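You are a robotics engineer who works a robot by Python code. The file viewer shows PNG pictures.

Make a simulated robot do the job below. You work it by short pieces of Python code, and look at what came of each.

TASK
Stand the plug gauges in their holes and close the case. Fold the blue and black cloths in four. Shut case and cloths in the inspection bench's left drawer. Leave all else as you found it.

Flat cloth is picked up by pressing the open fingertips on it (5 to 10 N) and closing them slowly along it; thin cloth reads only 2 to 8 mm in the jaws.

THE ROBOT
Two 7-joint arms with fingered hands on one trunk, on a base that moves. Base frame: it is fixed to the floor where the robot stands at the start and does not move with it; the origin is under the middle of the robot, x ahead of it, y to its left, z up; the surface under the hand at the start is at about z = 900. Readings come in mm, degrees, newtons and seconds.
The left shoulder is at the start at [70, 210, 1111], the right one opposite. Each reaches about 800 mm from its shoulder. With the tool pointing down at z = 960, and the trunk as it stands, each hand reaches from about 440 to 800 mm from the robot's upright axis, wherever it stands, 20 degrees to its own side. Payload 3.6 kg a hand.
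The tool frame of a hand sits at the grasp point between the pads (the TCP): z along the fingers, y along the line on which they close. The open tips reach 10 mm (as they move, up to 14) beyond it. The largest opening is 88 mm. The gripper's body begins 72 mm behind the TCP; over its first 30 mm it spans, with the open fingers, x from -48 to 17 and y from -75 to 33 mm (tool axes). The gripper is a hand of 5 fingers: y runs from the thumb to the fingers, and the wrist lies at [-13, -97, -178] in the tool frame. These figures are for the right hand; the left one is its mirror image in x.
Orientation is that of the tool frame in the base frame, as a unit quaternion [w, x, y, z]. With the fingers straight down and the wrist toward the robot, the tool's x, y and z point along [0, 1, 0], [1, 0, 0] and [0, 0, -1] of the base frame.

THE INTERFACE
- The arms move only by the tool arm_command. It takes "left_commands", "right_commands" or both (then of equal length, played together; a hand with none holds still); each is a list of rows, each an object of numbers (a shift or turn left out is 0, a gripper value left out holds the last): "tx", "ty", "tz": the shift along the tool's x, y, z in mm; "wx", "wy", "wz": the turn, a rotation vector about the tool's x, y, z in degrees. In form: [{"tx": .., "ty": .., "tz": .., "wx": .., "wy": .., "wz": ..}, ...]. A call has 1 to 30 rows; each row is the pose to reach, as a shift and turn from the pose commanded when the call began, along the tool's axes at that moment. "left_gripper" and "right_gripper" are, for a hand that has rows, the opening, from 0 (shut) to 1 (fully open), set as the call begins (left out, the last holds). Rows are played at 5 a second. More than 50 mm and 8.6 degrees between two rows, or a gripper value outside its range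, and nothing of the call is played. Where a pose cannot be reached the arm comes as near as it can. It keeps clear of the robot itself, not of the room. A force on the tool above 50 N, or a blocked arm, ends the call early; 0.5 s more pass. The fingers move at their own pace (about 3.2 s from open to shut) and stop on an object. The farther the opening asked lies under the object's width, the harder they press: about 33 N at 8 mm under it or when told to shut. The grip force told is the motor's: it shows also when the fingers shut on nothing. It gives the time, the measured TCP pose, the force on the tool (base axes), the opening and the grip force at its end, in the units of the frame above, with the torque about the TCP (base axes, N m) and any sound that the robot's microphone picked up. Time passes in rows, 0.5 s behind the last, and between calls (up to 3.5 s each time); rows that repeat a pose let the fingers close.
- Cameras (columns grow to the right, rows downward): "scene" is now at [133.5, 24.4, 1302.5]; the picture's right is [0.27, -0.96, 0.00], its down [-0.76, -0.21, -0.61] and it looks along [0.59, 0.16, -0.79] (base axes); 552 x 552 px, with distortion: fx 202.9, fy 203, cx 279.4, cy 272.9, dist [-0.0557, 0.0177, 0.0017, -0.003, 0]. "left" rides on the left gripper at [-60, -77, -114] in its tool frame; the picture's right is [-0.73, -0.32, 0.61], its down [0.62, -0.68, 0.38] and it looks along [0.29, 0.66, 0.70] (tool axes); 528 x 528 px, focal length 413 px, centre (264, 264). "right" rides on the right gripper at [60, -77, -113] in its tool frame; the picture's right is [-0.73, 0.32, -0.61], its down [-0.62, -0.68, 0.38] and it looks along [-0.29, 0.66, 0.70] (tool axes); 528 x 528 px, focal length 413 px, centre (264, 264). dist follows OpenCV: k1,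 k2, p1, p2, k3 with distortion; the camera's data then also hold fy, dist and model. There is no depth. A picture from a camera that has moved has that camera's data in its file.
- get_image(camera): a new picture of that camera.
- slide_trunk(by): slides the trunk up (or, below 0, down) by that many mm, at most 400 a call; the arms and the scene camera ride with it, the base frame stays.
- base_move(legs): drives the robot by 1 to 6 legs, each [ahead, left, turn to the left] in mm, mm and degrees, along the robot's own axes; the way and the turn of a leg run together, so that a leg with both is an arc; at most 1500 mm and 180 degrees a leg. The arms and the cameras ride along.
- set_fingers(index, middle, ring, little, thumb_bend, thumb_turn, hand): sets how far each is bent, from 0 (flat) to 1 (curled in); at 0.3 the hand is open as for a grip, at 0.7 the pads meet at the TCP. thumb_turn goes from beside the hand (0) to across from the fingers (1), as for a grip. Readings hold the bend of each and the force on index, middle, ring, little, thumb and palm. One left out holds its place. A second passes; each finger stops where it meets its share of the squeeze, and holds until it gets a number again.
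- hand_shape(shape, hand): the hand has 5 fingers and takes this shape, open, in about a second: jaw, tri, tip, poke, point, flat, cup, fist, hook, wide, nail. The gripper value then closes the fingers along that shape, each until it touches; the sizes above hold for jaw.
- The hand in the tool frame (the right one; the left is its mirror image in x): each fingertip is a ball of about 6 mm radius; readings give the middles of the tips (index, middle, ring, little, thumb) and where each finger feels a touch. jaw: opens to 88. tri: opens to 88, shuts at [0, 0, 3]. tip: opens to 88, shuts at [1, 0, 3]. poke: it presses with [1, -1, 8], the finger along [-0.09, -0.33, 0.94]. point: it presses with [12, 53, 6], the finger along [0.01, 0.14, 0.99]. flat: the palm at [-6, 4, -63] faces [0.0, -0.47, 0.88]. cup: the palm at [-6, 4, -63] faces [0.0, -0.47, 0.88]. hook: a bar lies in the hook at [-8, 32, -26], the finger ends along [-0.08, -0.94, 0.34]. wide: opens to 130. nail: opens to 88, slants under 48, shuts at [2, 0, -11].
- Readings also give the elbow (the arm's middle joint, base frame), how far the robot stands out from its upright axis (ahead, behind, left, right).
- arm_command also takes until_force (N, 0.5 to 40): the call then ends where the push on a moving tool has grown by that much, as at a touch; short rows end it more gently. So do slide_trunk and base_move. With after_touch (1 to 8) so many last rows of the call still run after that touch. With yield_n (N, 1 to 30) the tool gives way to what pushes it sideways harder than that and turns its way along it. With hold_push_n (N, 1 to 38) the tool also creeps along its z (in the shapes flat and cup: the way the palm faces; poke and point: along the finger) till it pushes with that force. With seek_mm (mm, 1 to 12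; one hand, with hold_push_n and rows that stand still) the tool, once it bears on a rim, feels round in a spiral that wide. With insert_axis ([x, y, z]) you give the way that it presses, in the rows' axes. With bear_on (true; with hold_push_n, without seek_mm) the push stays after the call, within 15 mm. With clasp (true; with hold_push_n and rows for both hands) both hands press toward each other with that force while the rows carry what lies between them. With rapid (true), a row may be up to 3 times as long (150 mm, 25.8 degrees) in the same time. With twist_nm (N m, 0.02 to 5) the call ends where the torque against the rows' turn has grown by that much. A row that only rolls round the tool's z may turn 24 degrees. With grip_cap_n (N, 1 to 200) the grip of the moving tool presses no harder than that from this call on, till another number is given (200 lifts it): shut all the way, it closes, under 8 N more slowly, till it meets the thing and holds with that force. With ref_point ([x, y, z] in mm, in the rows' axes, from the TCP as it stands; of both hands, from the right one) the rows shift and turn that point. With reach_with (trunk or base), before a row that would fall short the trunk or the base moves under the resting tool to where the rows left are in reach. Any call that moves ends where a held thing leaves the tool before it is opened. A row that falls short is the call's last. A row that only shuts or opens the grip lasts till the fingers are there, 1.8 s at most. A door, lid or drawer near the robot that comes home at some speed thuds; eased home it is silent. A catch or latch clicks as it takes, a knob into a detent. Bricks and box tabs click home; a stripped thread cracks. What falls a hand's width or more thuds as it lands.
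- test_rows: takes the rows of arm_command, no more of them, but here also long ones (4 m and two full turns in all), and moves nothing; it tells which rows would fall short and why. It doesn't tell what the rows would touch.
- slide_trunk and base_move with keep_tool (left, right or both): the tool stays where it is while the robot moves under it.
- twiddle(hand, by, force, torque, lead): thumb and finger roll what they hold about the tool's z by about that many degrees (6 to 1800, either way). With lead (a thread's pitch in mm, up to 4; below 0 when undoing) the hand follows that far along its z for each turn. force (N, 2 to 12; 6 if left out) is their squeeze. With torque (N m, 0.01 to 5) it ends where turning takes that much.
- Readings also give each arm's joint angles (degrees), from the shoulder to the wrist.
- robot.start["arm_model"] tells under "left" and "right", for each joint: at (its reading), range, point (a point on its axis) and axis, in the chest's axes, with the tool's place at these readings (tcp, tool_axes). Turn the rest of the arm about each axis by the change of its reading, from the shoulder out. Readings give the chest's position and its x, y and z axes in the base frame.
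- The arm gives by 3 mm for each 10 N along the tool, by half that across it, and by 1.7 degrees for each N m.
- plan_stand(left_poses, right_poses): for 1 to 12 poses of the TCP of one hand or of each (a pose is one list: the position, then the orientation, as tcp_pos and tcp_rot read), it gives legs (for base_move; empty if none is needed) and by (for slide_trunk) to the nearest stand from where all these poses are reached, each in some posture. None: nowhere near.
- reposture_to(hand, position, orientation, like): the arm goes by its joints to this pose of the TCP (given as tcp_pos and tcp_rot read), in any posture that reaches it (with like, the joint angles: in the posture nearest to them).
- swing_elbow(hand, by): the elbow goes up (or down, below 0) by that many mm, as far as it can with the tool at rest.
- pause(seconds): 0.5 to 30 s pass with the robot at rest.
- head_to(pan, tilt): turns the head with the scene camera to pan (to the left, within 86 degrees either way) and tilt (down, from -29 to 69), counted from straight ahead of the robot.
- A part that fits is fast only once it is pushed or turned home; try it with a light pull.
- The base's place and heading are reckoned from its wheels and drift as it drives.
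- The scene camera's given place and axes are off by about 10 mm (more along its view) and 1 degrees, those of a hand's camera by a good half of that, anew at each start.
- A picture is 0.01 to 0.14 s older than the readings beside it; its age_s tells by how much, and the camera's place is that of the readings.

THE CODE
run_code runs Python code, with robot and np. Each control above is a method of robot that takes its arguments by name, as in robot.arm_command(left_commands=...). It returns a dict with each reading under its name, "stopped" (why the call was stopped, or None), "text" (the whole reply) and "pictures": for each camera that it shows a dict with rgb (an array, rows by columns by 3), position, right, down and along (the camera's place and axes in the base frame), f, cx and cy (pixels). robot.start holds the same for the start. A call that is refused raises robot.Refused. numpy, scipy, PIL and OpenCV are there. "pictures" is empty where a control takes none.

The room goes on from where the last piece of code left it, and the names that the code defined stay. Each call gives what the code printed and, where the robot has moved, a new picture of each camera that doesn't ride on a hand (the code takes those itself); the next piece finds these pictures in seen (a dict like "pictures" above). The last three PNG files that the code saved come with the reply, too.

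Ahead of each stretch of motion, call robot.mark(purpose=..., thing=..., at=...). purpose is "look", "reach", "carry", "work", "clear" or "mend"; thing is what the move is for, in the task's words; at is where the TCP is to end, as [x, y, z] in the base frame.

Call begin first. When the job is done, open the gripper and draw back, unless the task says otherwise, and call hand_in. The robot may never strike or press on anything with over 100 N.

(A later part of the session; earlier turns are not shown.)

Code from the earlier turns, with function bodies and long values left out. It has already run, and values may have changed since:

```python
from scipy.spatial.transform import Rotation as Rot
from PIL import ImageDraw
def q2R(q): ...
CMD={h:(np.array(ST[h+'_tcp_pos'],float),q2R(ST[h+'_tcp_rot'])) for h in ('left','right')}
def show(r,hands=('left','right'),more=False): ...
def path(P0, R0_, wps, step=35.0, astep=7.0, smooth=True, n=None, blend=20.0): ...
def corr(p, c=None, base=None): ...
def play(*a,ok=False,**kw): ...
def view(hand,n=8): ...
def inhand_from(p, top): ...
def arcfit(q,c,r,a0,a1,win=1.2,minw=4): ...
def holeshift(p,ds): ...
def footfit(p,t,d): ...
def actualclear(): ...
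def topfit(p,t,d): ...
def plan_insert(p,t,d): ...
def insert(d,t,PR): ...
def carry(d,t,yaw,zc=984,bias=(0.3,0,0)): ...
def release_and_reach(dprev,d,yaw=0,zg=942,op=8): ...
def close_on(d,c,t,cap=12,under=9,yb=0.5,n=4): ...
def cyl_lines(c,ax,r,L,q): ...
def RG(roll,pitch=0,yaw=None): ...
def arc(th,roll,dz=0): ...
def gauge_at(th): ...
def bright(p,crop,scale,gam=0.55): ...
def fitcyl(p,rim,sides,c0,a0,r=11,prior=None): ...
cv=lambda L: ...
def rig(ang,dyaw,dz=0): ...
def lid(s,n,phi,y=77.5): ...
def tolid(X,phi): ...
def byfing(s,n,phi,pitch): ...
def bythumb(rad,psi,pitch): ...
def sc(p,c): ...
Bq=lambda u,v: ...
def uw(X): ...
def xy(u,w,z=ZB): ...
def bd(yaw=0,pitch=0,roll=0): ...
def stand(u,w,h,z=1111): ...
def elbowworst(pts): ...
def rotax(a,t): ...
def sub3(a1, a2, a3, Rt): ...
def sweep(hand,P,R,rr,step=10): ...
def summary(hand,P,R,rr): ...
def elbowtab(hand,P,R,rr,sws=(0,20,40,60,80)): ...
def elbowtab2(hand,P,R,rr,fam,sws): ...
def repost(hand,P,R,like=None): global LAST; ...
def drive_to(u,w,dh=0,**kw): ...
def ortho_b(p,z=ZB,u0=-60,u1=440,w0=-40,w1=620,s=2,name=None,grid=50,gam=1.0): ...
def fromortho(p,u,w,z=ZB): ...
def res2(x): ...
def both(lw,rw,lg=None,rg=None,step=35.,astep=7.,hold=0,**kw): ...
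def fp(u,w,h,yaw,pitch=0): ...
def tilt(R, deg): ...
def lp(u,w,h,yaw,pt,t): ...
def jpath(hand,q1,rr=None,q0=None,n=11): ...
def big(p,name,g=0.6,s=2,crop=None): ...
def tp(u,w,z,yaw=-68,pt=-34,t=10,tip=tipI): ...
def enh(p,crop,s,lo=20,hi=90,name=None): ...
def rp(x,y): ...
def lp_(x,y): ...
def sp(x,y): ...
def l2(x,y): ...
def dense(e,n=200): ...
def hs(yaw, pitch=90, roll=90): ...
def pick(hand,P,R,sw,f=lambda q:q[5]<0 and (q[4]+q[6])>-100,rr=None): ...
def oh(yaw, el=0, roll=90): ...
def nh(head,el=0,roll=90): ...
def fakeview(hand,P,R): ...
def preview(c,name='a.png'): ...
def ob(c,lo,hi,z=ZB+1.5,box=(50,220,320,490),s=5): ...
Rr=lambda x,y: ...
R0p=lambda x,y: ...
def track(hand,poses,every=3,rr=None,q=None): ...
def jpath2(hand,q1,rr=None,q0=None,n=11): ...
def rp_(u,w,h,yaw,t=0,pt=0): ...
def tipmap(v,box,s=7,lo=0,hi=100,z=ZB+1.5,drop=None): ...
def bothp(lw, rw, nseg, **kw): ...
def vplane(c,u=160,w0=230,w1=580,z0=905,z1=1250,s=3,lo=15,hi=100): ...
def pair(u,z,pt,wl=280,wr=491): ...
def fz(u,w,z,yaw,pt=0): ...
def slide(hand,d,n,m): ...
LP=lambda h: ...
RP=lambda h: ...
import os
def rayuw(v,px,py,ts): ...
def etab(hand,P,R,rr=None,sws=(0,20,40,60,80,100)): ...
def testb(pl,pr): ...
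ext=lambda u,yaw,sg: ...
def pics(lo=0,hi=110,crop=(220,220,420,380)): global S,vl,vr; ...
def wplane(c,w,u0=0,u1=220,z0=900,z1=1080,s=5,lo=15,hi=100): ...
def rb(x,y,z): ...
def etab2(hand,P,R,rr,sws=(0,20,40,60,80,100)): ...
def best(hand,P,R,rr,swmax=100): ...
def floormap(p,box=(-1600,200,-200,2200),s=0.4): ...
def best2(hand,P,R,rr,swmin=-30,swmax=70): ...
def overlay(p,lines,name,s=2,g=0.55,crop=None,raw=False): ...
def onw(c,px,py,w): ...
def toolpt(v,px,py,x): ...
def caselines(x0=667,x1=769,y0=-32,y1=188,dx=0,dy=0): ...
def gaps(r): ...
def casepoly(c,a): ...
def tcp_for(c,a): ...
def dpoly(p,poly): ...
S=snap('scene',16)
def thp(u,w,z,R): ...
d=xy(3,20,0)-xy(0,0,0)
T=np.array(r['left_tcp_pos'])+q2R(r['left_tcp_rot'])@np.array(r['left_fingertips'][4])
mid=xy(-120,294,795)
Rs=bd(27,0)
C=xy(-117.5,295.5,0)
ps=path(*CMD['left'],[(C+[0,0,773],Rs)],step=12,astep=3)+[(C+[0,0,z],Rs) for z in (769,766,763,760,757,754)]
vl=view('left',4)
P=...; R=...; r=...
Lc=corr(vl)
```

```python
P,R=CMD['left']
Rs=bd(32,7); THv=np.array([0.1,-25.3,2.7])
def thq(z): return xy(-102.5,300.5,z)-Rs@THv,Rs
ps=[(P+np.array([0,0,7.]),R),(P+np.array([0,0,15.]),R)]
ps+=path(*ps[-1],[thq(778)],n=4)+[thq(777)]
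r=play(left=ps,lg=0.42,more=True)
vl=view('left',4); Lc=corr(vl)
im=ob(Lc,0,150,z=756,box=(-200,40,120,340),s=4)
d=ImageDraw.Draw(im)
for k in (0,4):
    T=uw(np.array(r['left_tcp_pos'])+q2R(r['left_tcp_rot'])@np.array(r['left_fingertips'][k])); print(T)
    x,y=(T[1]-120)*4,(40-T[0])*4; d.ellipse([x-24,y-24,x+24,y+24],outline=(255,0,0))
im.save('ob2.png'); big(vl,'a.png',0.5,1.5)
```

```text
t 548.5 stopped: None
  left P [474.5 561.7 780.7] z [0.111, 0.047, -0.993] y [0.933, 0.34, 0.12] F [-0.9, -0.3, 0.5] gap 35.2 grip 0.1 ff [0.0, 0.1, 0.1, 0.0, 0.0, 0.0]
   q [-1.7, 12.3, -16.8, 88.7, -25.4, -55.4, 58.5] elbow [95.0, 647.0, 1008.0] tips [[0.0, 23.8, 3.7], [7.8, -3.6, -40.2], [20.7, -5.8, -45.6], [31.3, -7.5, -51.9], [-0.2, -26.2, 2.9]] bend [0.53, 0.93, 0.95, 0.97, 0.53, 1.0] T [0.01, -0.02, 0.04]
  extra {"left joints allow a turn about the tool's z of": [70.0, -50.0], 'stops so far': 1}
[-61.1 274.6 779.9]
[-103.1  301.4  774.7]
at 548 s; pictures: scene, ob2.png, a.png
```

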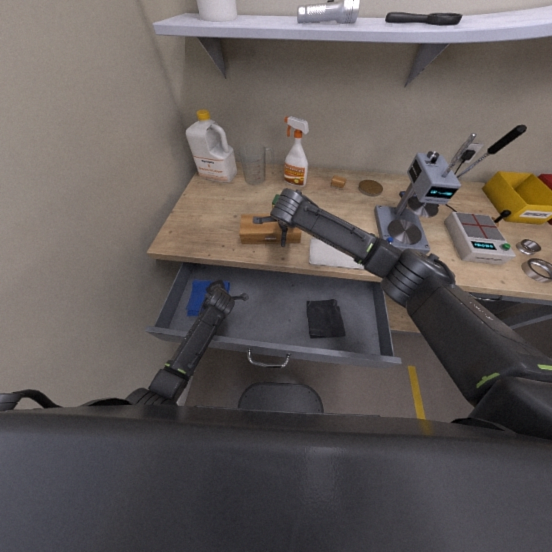

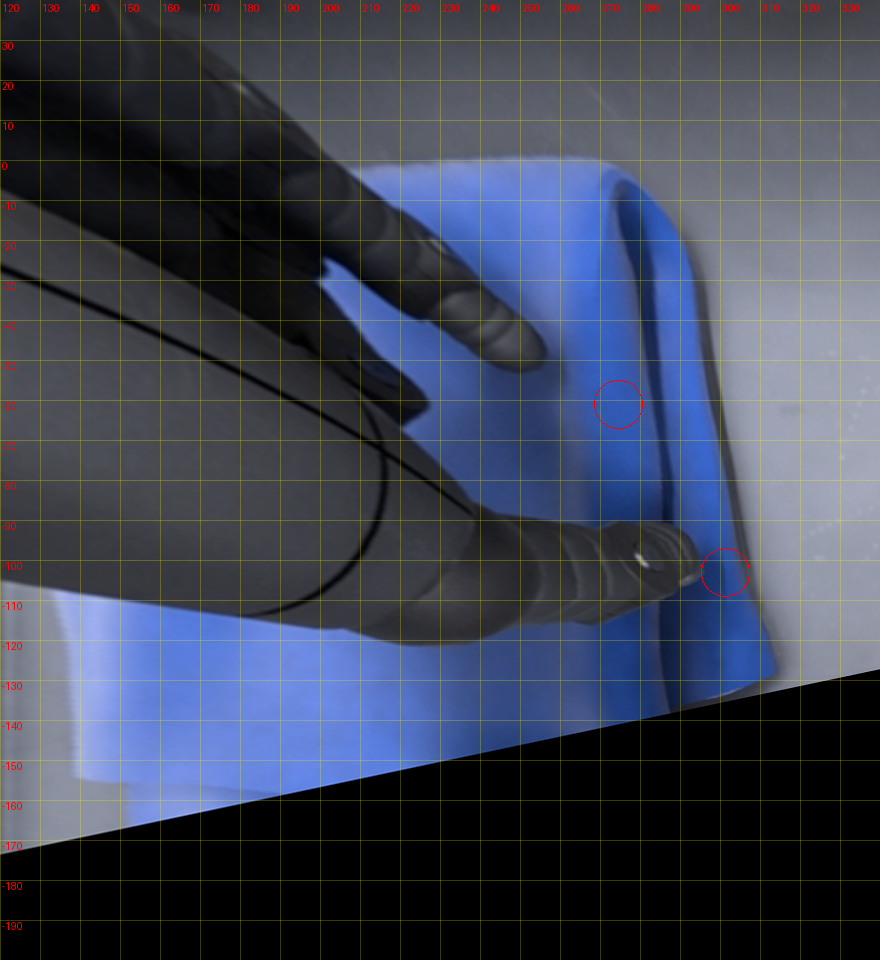

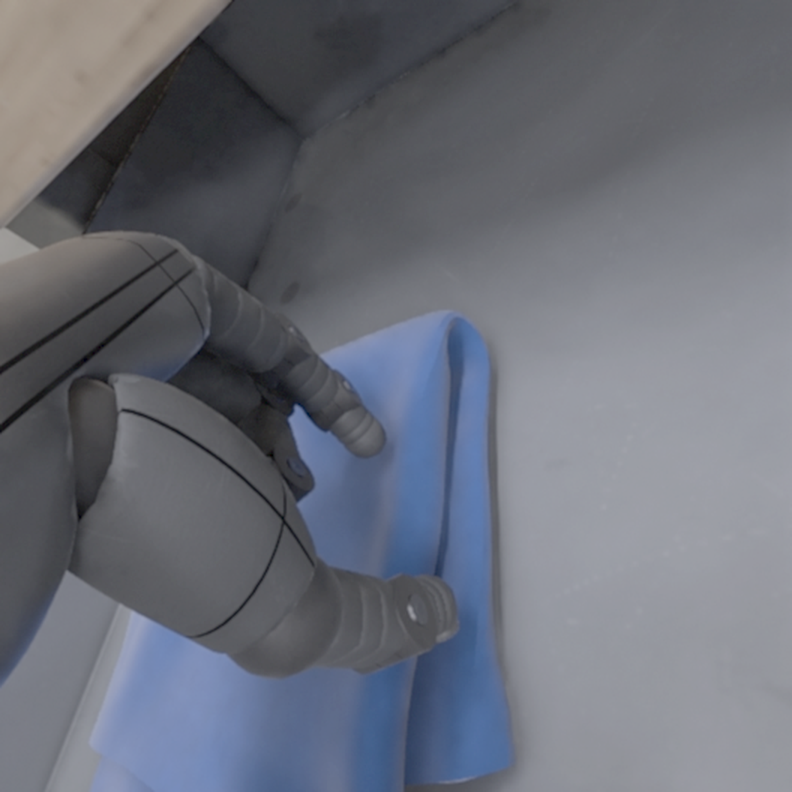

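```python
Rs=bd(31,7); THv=np.array([-0.2,-26.2,2.9])
def thq(z): return xy(-120,302,z)-Rs@THv,Rs
ps=path(*CMD['left'],[thq(772)],n=3)+[thq(z) for z in (767,763,760,758,756,754,752)]
r=play(left=ps,until_force=6,ok=True,more=True)
def tipsuw(r,h='left'):
    return [np.round(uw(np.array(r[h+'_tcp_pos'])+q2R(r[h+'_tcp_rot'])@np.array(r[h+'_fingertips'][k])),1).tolist() for k in (0,4)]
def lever(r,h='left'):
    R=q2R(r[h+'_tcp_rot']); F=R.T@np.array(r[h+'_contact_force']); T=R.T@np.array(r[h+'_ft_torque']); return np.round(F,1),np.round(T,2),round(T[0]/F[2]*1000,1)
print(tipsuw(r),lever(r))
vl=view('left',4); big(vl,'a.png',0.5,1.5)
```

```text
t 551.0 stopped: stopped in row 9 (left hand): the force on the tool changed by as much as was asked; the commanded pose now lies on the row's line, as far along as the tool got
  left P [457.9 563.6 765.4] z [0.11, 0.042, -0.993] y [0.937, 0.329, 0.118] F [-1.1, -0.6, 3.5] gap 38.4 grip 0.1 ff [0.0, 0.1, 0.0, 0.0, 0.0, 0.0]
   q [-4.3, 12.4, -16.7, 88.3, -26.8, -52.6, 59.7] elbow [82.0, 649.0, 1007.0] tips [[0.0, 25.0, 3.8], [7.8, -3.6, -40.2], [20.7, -5.8, -45.6], [31.3, -7.5, -51.9], [0.0, -24.5, 2.9]] bend [0.53, 0.93, 0.95, 0.97, 0.53, 1.0] T [0.05, -0.05, 0.06]
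  extra {"left joints allow a turn about the tool's z of": [70.0, -60.0], 'stops so far': 1, 'stopped in row 9 (left hand)': "the force on the tool changed by as much as was asked; the commanded pose now lies on the row's line, as far along as the tool got"}
[[-76.6, 275.9, 764.6], [-118.6, 301.7, 759.6]] (array([-0.2, -0.8, -3.6]), array([-0.1,  0. , -0.1]), np.float64(17.6))
at 551 s; pictures: scene, a.png
```

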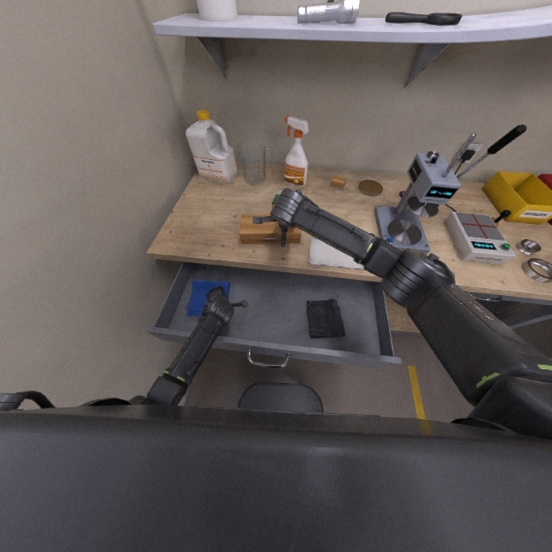

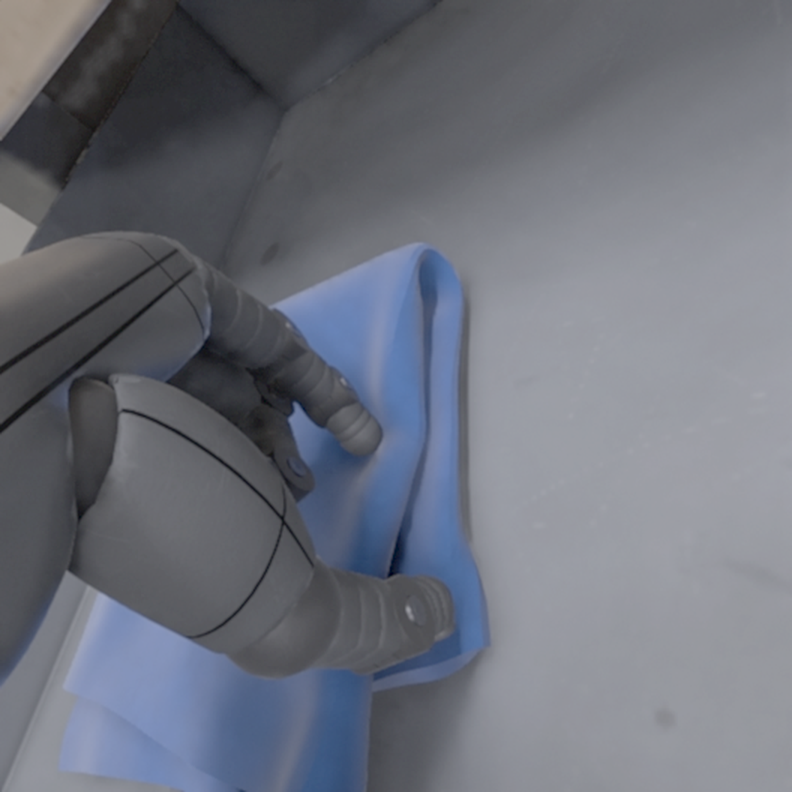

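```python
P,R=CMD['left']
r=play(left=[(P,R)]*3,hold_push_n=8,bear_on=False,more=False); print(tipsuw(r),lever(r))
P,R=CMD['left']; v=R[:,1].copy(); v[2]=0; v/=np.linalg.norm(v)
ps=[]
for i in range(9):
    t=min(1,(i+1.5)/6.5); Ri=R@Rot.from_rotvec([np.radians(2.3*t),0,0]).as_matrix()
    ps.append((P+v*17.5*t+np.array([0,0,0.5*t]),Ri))
print(np.degrees(np.arcsin(ps[-1][1][2,1])),np.degrees(np.arcsin(R[2,1])))
```

```text
t 552.0 stopped: None
  left P [457.6 563.7 764.7] z [0.112, 0.043, -0.993] y [0.937, 0.329, 0.12] F [-0.7, -0.4, 5.6] gap 36.1 grip 0.0 ff [0.0, 0.0, 0.0, 0.0, 0.0, 0.0]
  extra {'left_mean force': [-1.09, -0.63, 4.53], 'right_mean force': [0.13, -0.98, -0.02], "left joints allow a turn about the tool's z of": [70.0, -60.0], 'stops so far': 1}
[[-77.1, 276.7, 763.4], [-119.8, 301.6, 759.3]] (array([-0.1, -0.1, -5.7]), array([-0.1,  0. , -0.1]), np.float64(9.0))
4.56834129000505 6.868322892648201
at 552 s; pictures: scene
```

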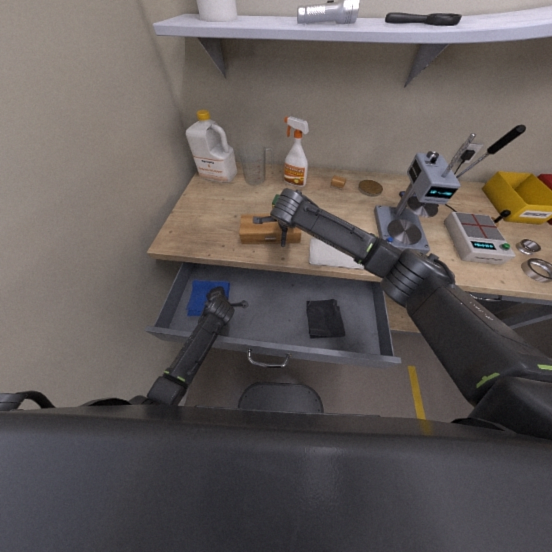

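```python
r=play(left=ps,lg=0.82,hold_push_n=8,more=True); print(tipsuw(r),lever(r))
pics(crop=(150,230,300,350)); Lc=corr(vl); Sc=corr(S); os.remove('s.png')
ob(Lc,0,150,z=756,box=(-200,40,120,340),s=4).save('ob2.png')
```

```text
t 554.5 stopped: None
  left P [475.2 569.1 764.6] z [0.079, 0.032, -0.996] y [0.941, 0.327, 0.085] F [0.3, -0.9, 6.8] gap 16.9 grip 0.4 ff [0.0, 0.0, 0.0, 0.0, 0.1, 0.1]
   q [-0.6, 13.0, -16.3, 85.0, -22.2, -52.8, 56.9] elbow [101.0, 650.0, 1009.0] tips [[-0.2, 14.9, 3.6], [6.9, -3.1, -43.6], [19.6, -5.4, -49.8], [31.0, -7.3, -55.2], [1.1, -13.4, 1.4]] bend [0.6, 0.96, 0.98, 0.99, 0.63, 1.0] T [0.02, -0.13, -0.02]
  extra {'left_mean force': [0.27, -0.28, 7.0], 'right_mean force': [0.07, -0.89, -0.25], "left joints allow a turn about the tool's z of": [60.0, -60.0], 'stops so far': 1}
[[-69.3, 272.4, 762.3], [-94.2, 286.1, 762.1]] (array([-0.9,  0.6, -6.8]), array([-0.1, -0. ,  0. ]), np.float64(19.1))
at 555 s; pictures: scene, lr2.png, ob2.png
```

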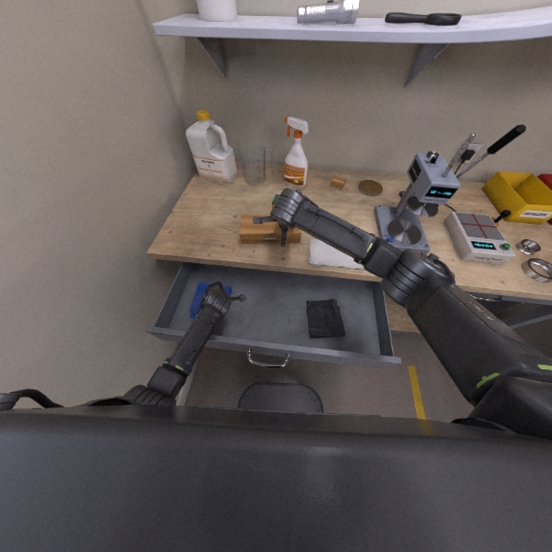

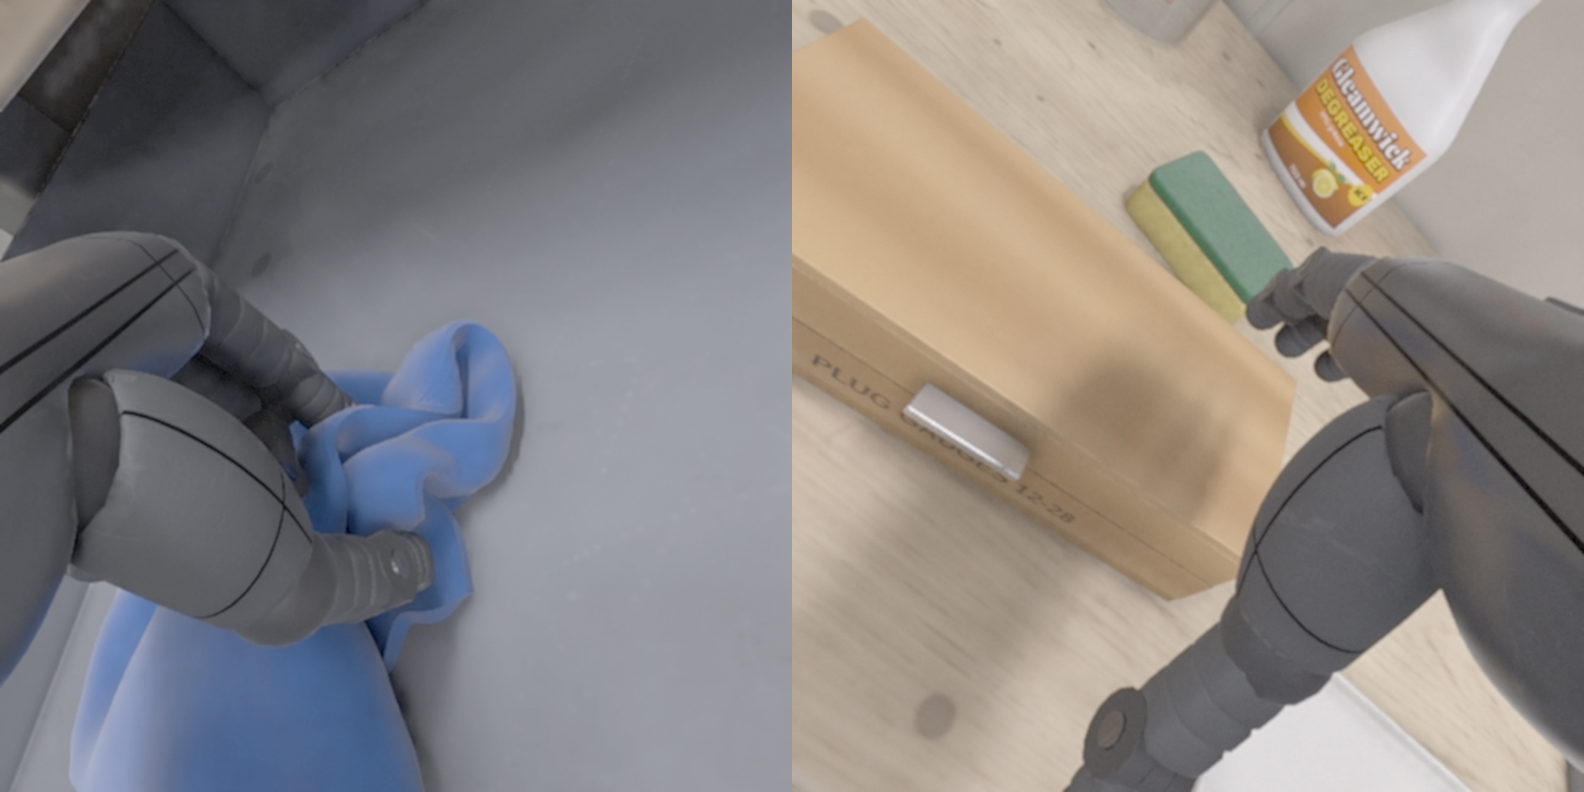

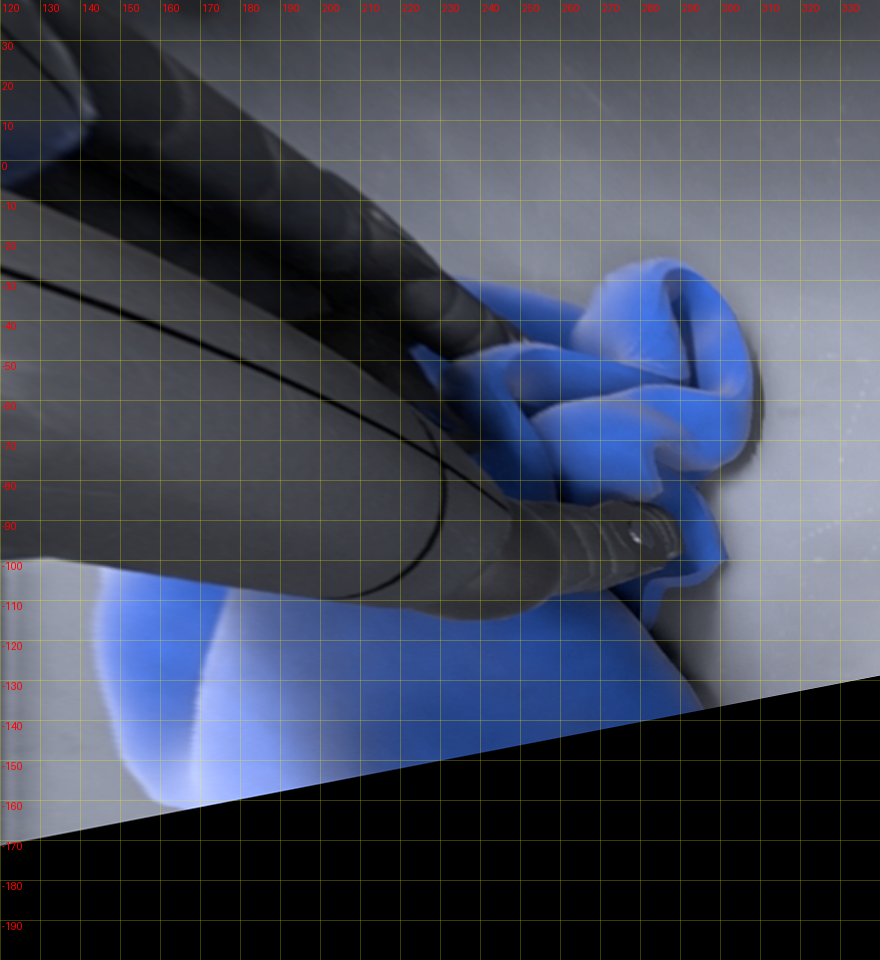

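```python
print(r['text'])
r2=robot.pause(seconds=0.5); LAST=r2; show(r2,['left'],True); print(tipsuw(r2),lever(r2))
pics(crop=(150,230,300,350))
```

```text
clock: 554.5
left_tcp_pos: [475.2, 569.1, 764.6]
left_tcp_rot: [0.023, 0.579, 0.814, 0.036]
left_contact_force: [0.3, -0.9, 6.8]
left_mean force: [0.27, -0.28, 7.0]
left_ft_torque: [0.02, -0.13, -0.02]
left_finger_gap: 16.9
left_grip_force: 0.4
left_shape: tip
left_bend: [0.6, 0.96, 0.98, 0.99, 0.63, 1.0]
left_finger forces: [0.0, 0.0, 0.0, 0.0, 0.1, 0.1]
left_fingertips: [[-0.2, 14.9, 3.6], [6.9, -3.1, -43.6], [19.6, -5.4, -49.8], [31.0, -7.3, -55.2], [1.1, -13.4, 1.4]]
left_joint angles: [-0.6, 13.0, -16.3, 85.0, -22.2, -52.8, 56.9]
left_elbow: [101.0, 650.0, 1009.0]
right_tcp_pos: [575.2, 322.9, 1000.2]
right_tcp_rot: [0.014, 0.755, 0.655, 0.013]
right_contact_force: [0.0, -0.9, 0.0]
right_mean force: [0.07, -0.89, -0.25]
right_ft_torque: [0.16, 0.01, 0.08]
right_finger_gap: 129.0
right_grip_force: 0.1
right_shape: wide
right_bend: [0.13, 0.15, 0.12, 0.0, 0.0, 1.0]
right_finger forces: [0.0, 0.0, 0.0, 0.0, 0.1, 0.0]
right_fingertips: [[5.0, 70.4, -12.9], [-7.8, 70.6, -11.2], [-24.0, 70.3, -13.5], [-38.5, 66.2, -31.8], [0.2, -70.8, -12.9]]
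right_joint angles: [59.5, 9.8, -69.8, 77.0, 23.1, -76.0, 62.4]
right_elbow: [268.0, 112.0, 1163.0]
left joints allow a turn about the tool's z of: [60.0, -60.0]
trunk travel left (down, up): [-846.0, 94.0]
robot x, y, heading: [-28.5, 398.7, -8.8]
stands out: [690.0, 270.0, 340.0, 310.0]
chest position: [-29.7, 395.3, 1309.7]
chest axes: [[0.989, -0.1482, -0.002], [0.1482, 0.989, 0.0], [0.002, -0.0003, 1.0]]
head pan, tilt: [3.1, 58.1]
stops so far: 1
t 555.1 stopped: None
  left P [474.8 569.4 764.9] z [0.079, 0.032, -0.996] y [0.941, 0.327, 0.085] F [-0.4, -1.0, 7.2] gap 14.6 grip 0.5 ff [0.0, 0.1, 0.0, 0.0, 0.1, 0.0]
   q [-0.7, 13.0, -16.3, 85.0, -22.2, -52.9, 56.9] elbow [101.0, 650.0, 1009.0] tips [[-0.2, 16.6, 3.8], [7.3, -3.8, -41.5], [19.6, -5.6, -48.3], [31.2, -7.0, -53.3], [-0.8, -13.8, 3.5]] bend [0.6, 0.95, 0.96, 0.97, 0.64, 1.0] T [0.05, -0.14, 0.0]
  extra {'left_mean force': [-0.09, -0.68, 7.05], 'right_mean force': [0.08, -0.88, -0.26], 'stops so far': 1}
[[-68.3, 271.3, 762.5], [-93.9, 287.6, 760.2]] (array([-0.8, -0.1, -7.2]), array([-0.1,  0. , -0. ]), np.float64(20.5))
at 555 s; pictures: scene, s.png, lr2.png
```

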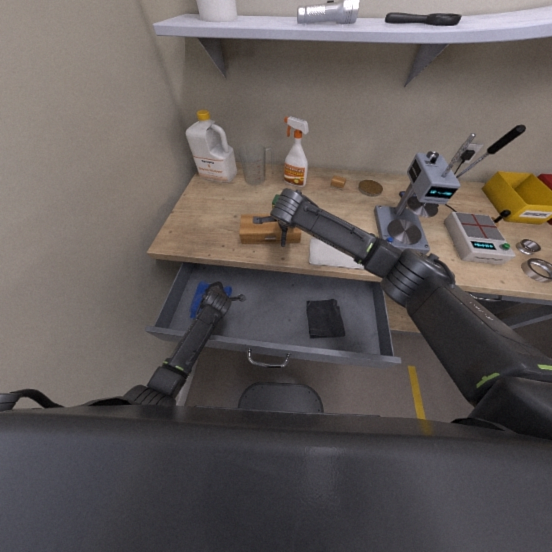

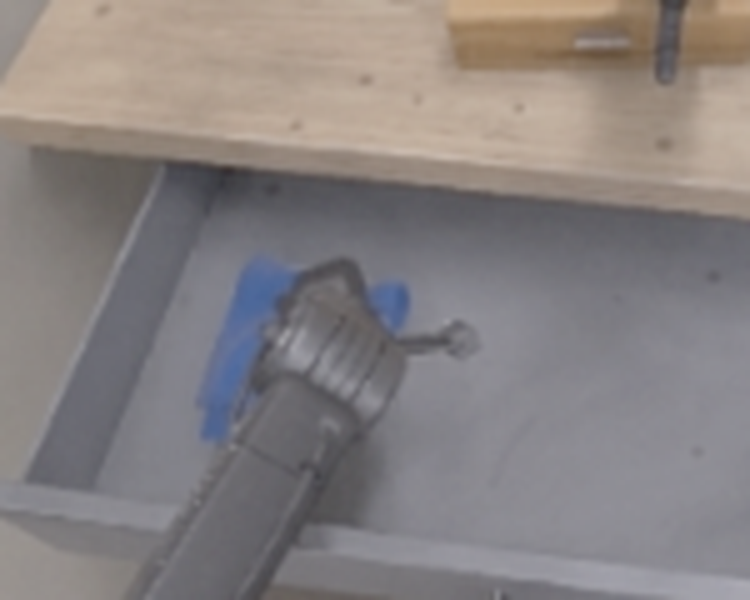

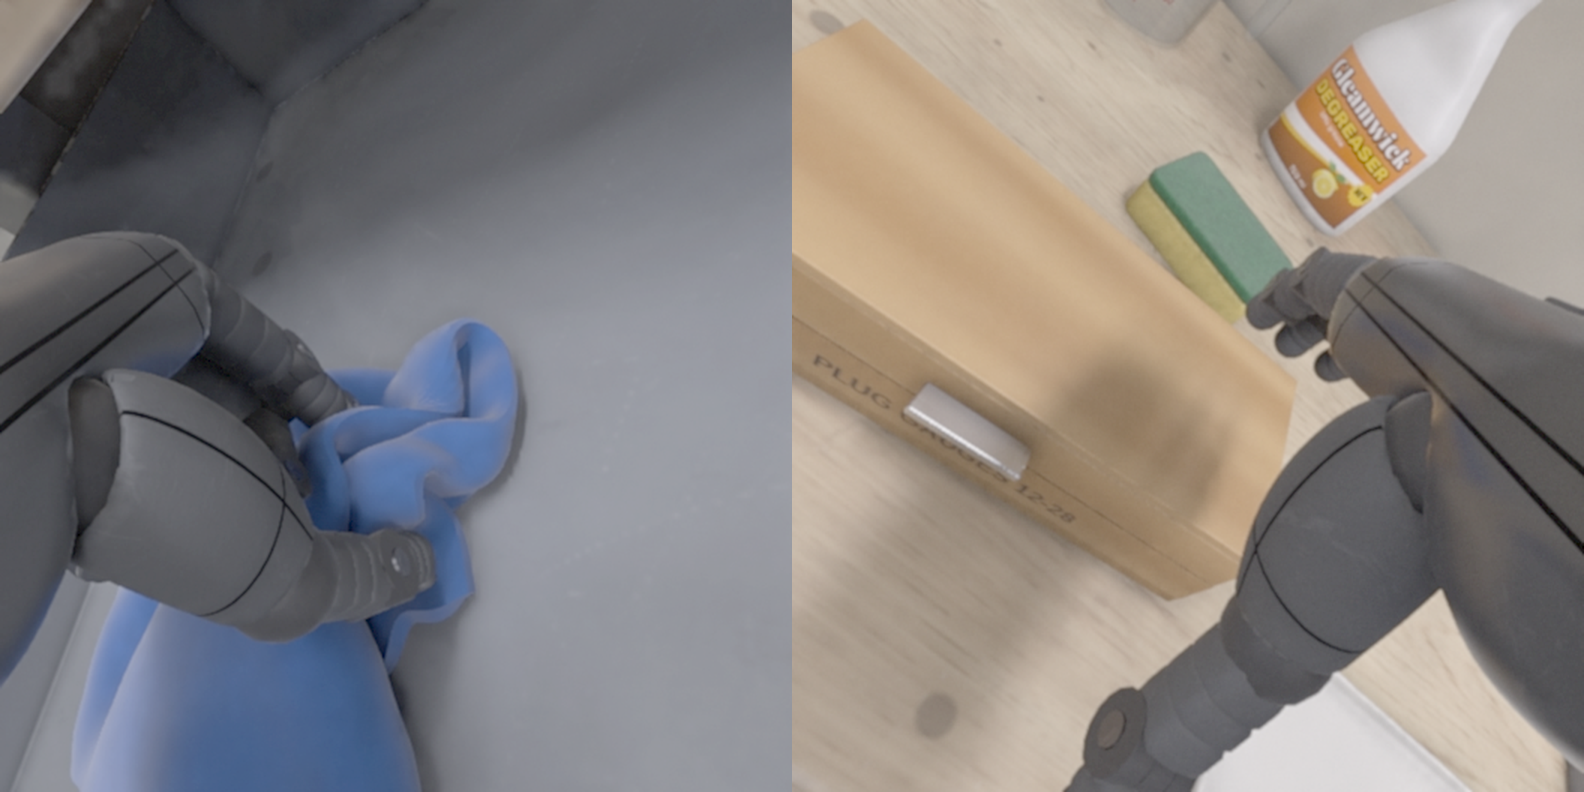

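```python
P,R=CMD['left']
ps=[(P+np.array([0,0,z]),R) for z in (2,3.5,5,6,8,11,15,21,30,40)]
ps+=path(*ps[-1],[(xy(-125,300,850),bd(22,3))],step=24)
r=play(left=ps,lg=0.65,more=True); print(tipsuw(r))
pics(crop=(150,230,300,350)); Lc=corr(vl); Sc=corr(S); os.remove('s.png')
ob(Lc,0,150,z=756,box=(-200,40,120,340),s=4).save('ob2.png')
```

```text
NOTE left off by [-0.   0.9 -3.3]
t 558.4 stopped: None
  left P [429.3 559.6 846.7] z [0.049, 0.008, -0.999] y [0.985, 0.168, 0.05] F [-0.5, -0.7, -0.2] gap 22.5 grip 0.6 ff [0.0, 0.0, 0.0, 0.1, 0.1, 0.1]
   q [-9.2, 20.4, -16.1, 111.2, -10.2, -65.7, 44.5] elbow [64.0, 694.0, 1019.0] tips [[-0.1, 16.9, 3.6], [6.9, -3.9, -41.1], [20.9, -5.2, -47.6], [29.6, -7.3, -53.1], [0.0, -16.9, 1.9]] bend [0.59, 0.94, 0.96, 0.97, 0.6, 1.0] T [0.08, -0.01, 0.06]
  extra {"left joints allow a turn about the tool's z of": [250.0, -40.0], 'stops so far': 1}
[[-109.4, 292.9, 843.9], [-140.8, 305.4, 844.0]]
at 558 s; pictures: scene, lr2.png, ob2.png
```

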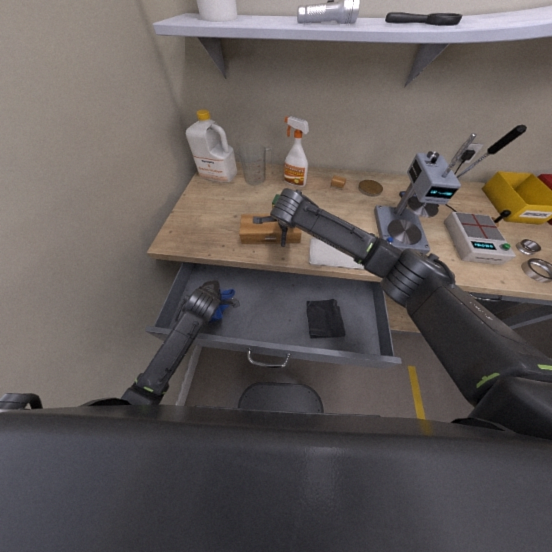

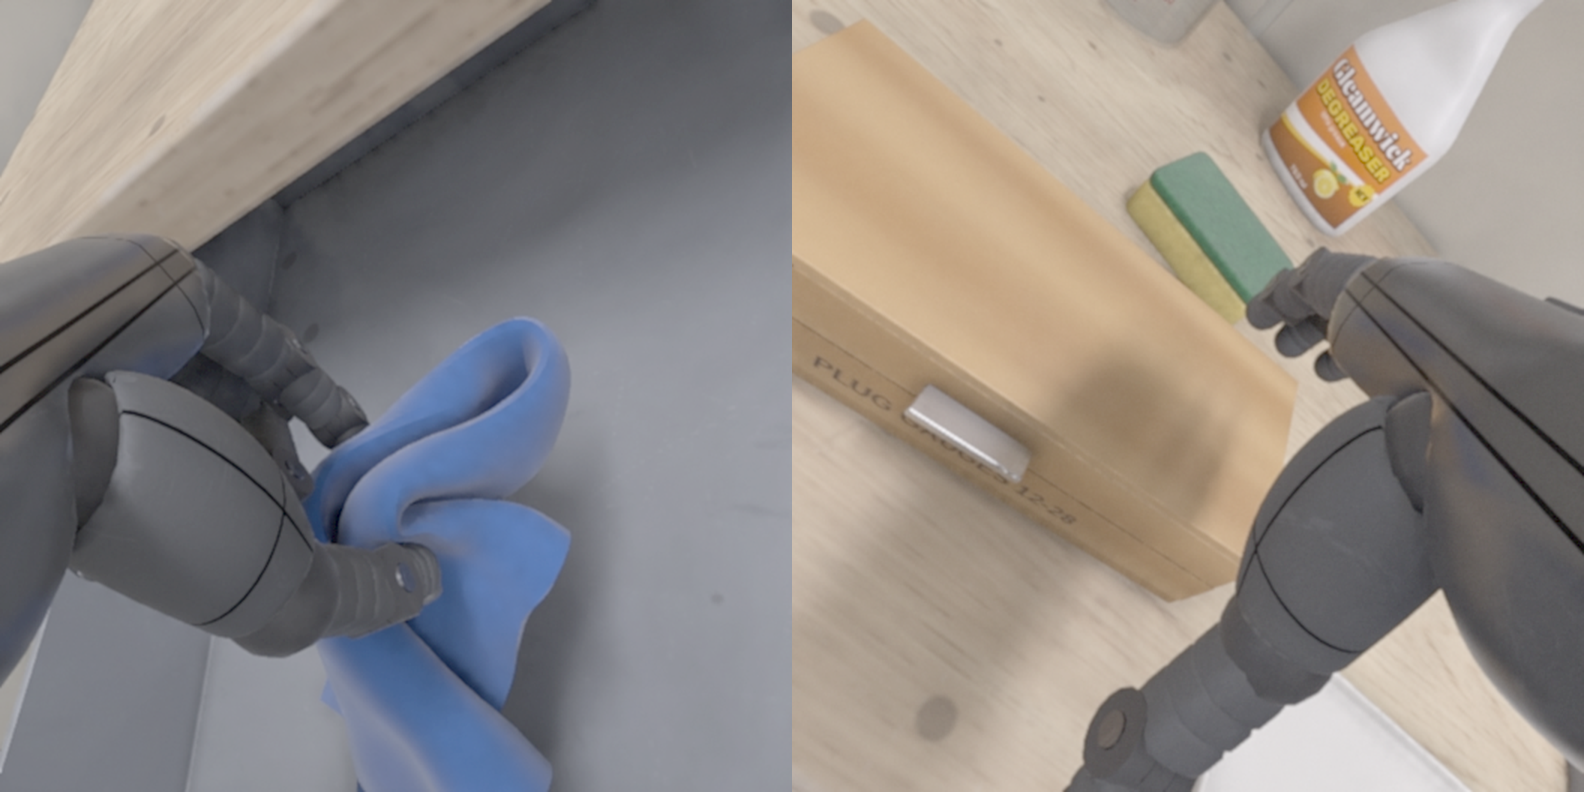

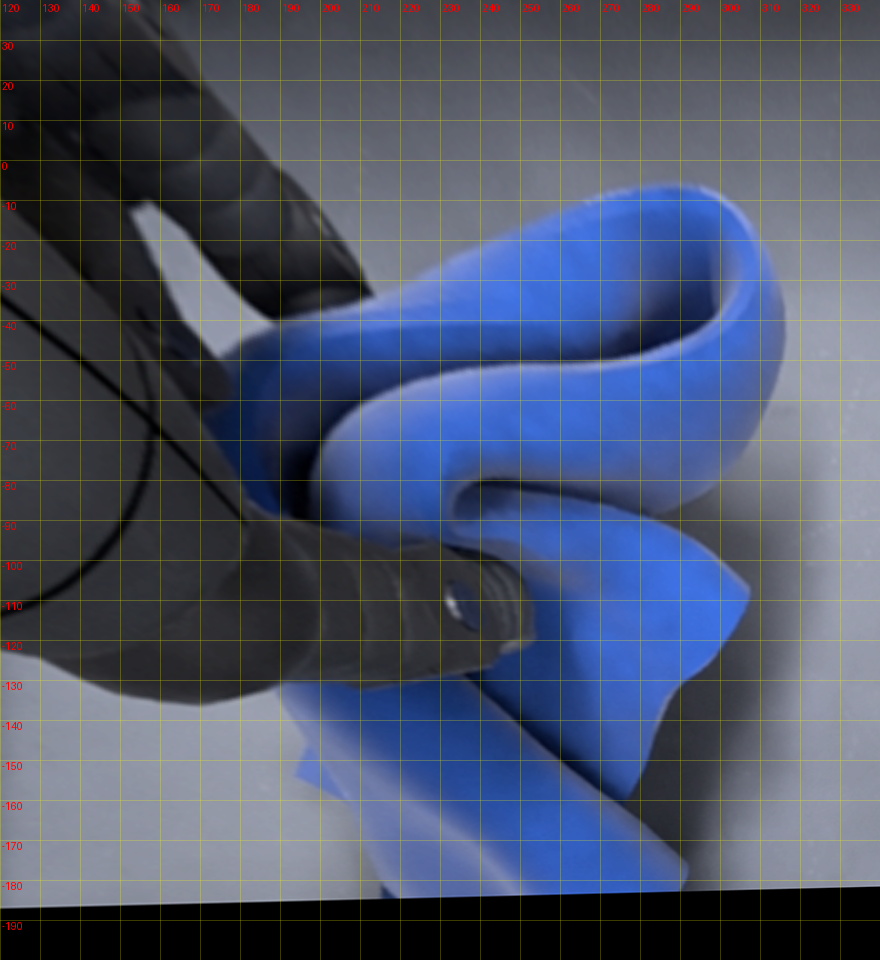

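```python
r=robot.pause(seconds=0.5); LAST=r; print('gap',r['left_finger_gap'],r['left_bend'])
ps=path(*CMD['left'],[(xy(-114,317,812),bd(18,3)),(xy(-102,328,772),bd(12,2))],step=18)
r=play(left=ps,more=True); print(tipsuw(r))
pics(crop=(150,230,300,350))
```

```text
gap 22.5 [0.59, 0.94, 0.96, 0.97, 0.6, 1.0]
t 561.2 stopped: None
  left P [445.1 527.3 769.6] z [0.028, -0.003, -1.0] y [1.0, -0.007, 0.028] F [-1.1, 0.2, 1.2] gap 22.5 grip 0.5 ff [0.1, 0.1, 0.1, 0.1, 0.0, 0.0]
   q [-2.8, 19.2, -23.0, 91.7, -8.0, -49.7, 41.3] elbow [93.0, 680.0, 1016.0] tips [[-0.1, 16.9, 3.6], [6.9, -3.9, -41.1], [20.9, -5.2, -47.6], [29.6, -7.3, -53.1], [0.0, -16.9, 1.9]] bend [0.59, 0.94, 0.96, 0.97, 0.6, 1.0] T [-0.01, -0.03, 0.05]
  extra {"left joints allow a turn about the tool's z of": [200.0, -60.0], 'stops so far': 1}
[[-86.3, 324.0, 766.5], [-119.4, 330.8, 767.2]]
at 561 s; pictures: scene, s.png, lr2.png
```

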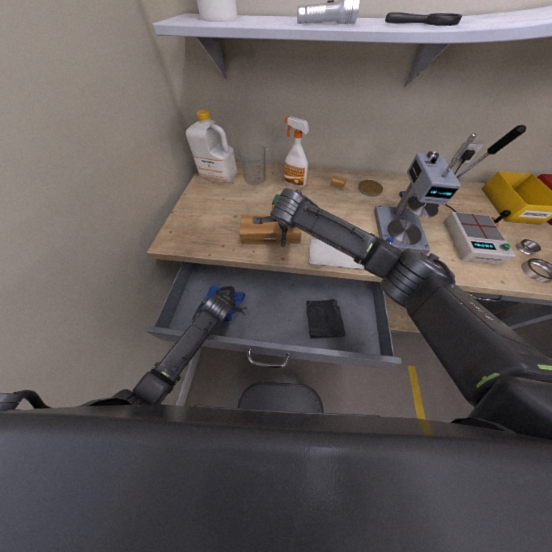

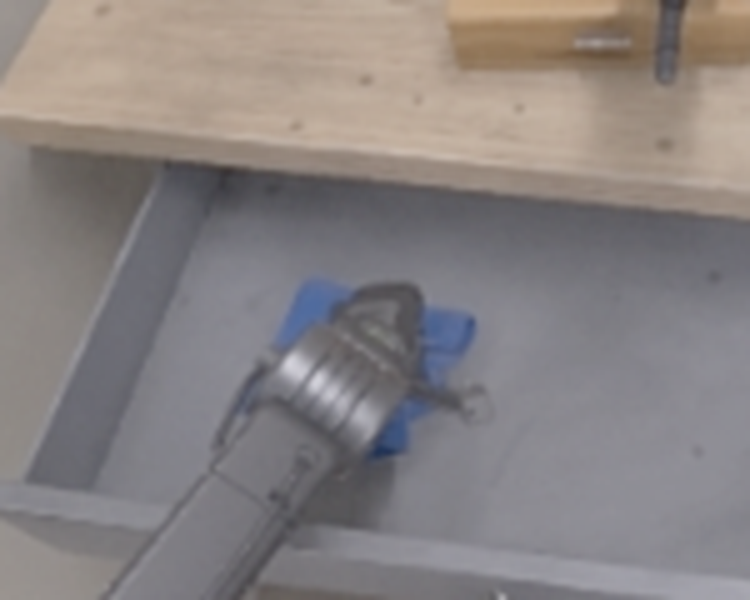

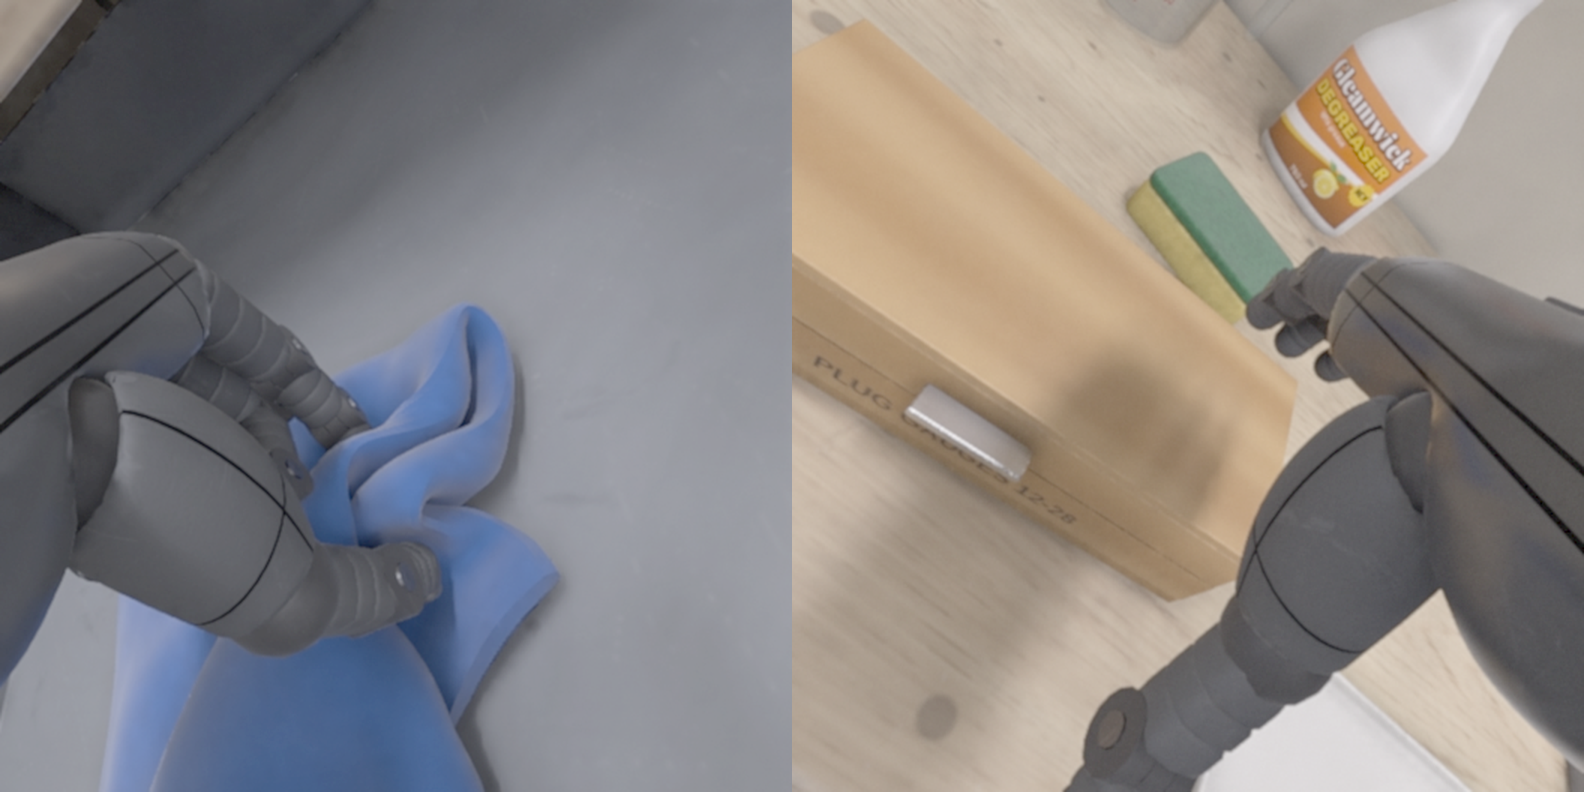

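```python
P,R=CMD['left']
r=play(left=[(P+np.array([0,0,z]),R) for z in (0,0,0,0,0.5,1,1.5,2)],lg=1.0,grip_cap_n=200,more=True); print(tipsuw(r))
pics(crop=(150,230,300,350))
```

```text
NOTE left off by [-0.9  1.5 -3.9]
t 563.9 stopped: None
  left P [445.  528.  770.1] z [0.028, -0.003, -1.0] y [1.0, -0.007, 0.028] F [-0.1, -0.5, 0.4] gap 82.5 grip 0.0 ff [0.0, 0.1, 0.0, 0.0, 0.0, 0.0]
   q [-2.9, 19.3, -23.0, 91.9, -7.9, -49.8, 41.3] elbow [93.0, 681.0, 1016.0] tips [[0.4, 49.2, 2.3], [6.8, -4.3, -38.9], [21.8, -5.9, -46.8], [30.9, -6.6, -51.1], [0.0, -49.4, 1.0]] bend [0.31, 0.93, 0.95, 0.96, 0.3, 0.97] T [0.05, 0.02, 0.07]
  extra {"left joints allow a turn about the tool's z of": [200.0, -60.0], 'stops so far': 1}
[[-55.1, 316.2, 769.2], [-151.5, 336.8, 767.7]]
at 564 s; pictures: scene, s.png, lr2.png
```

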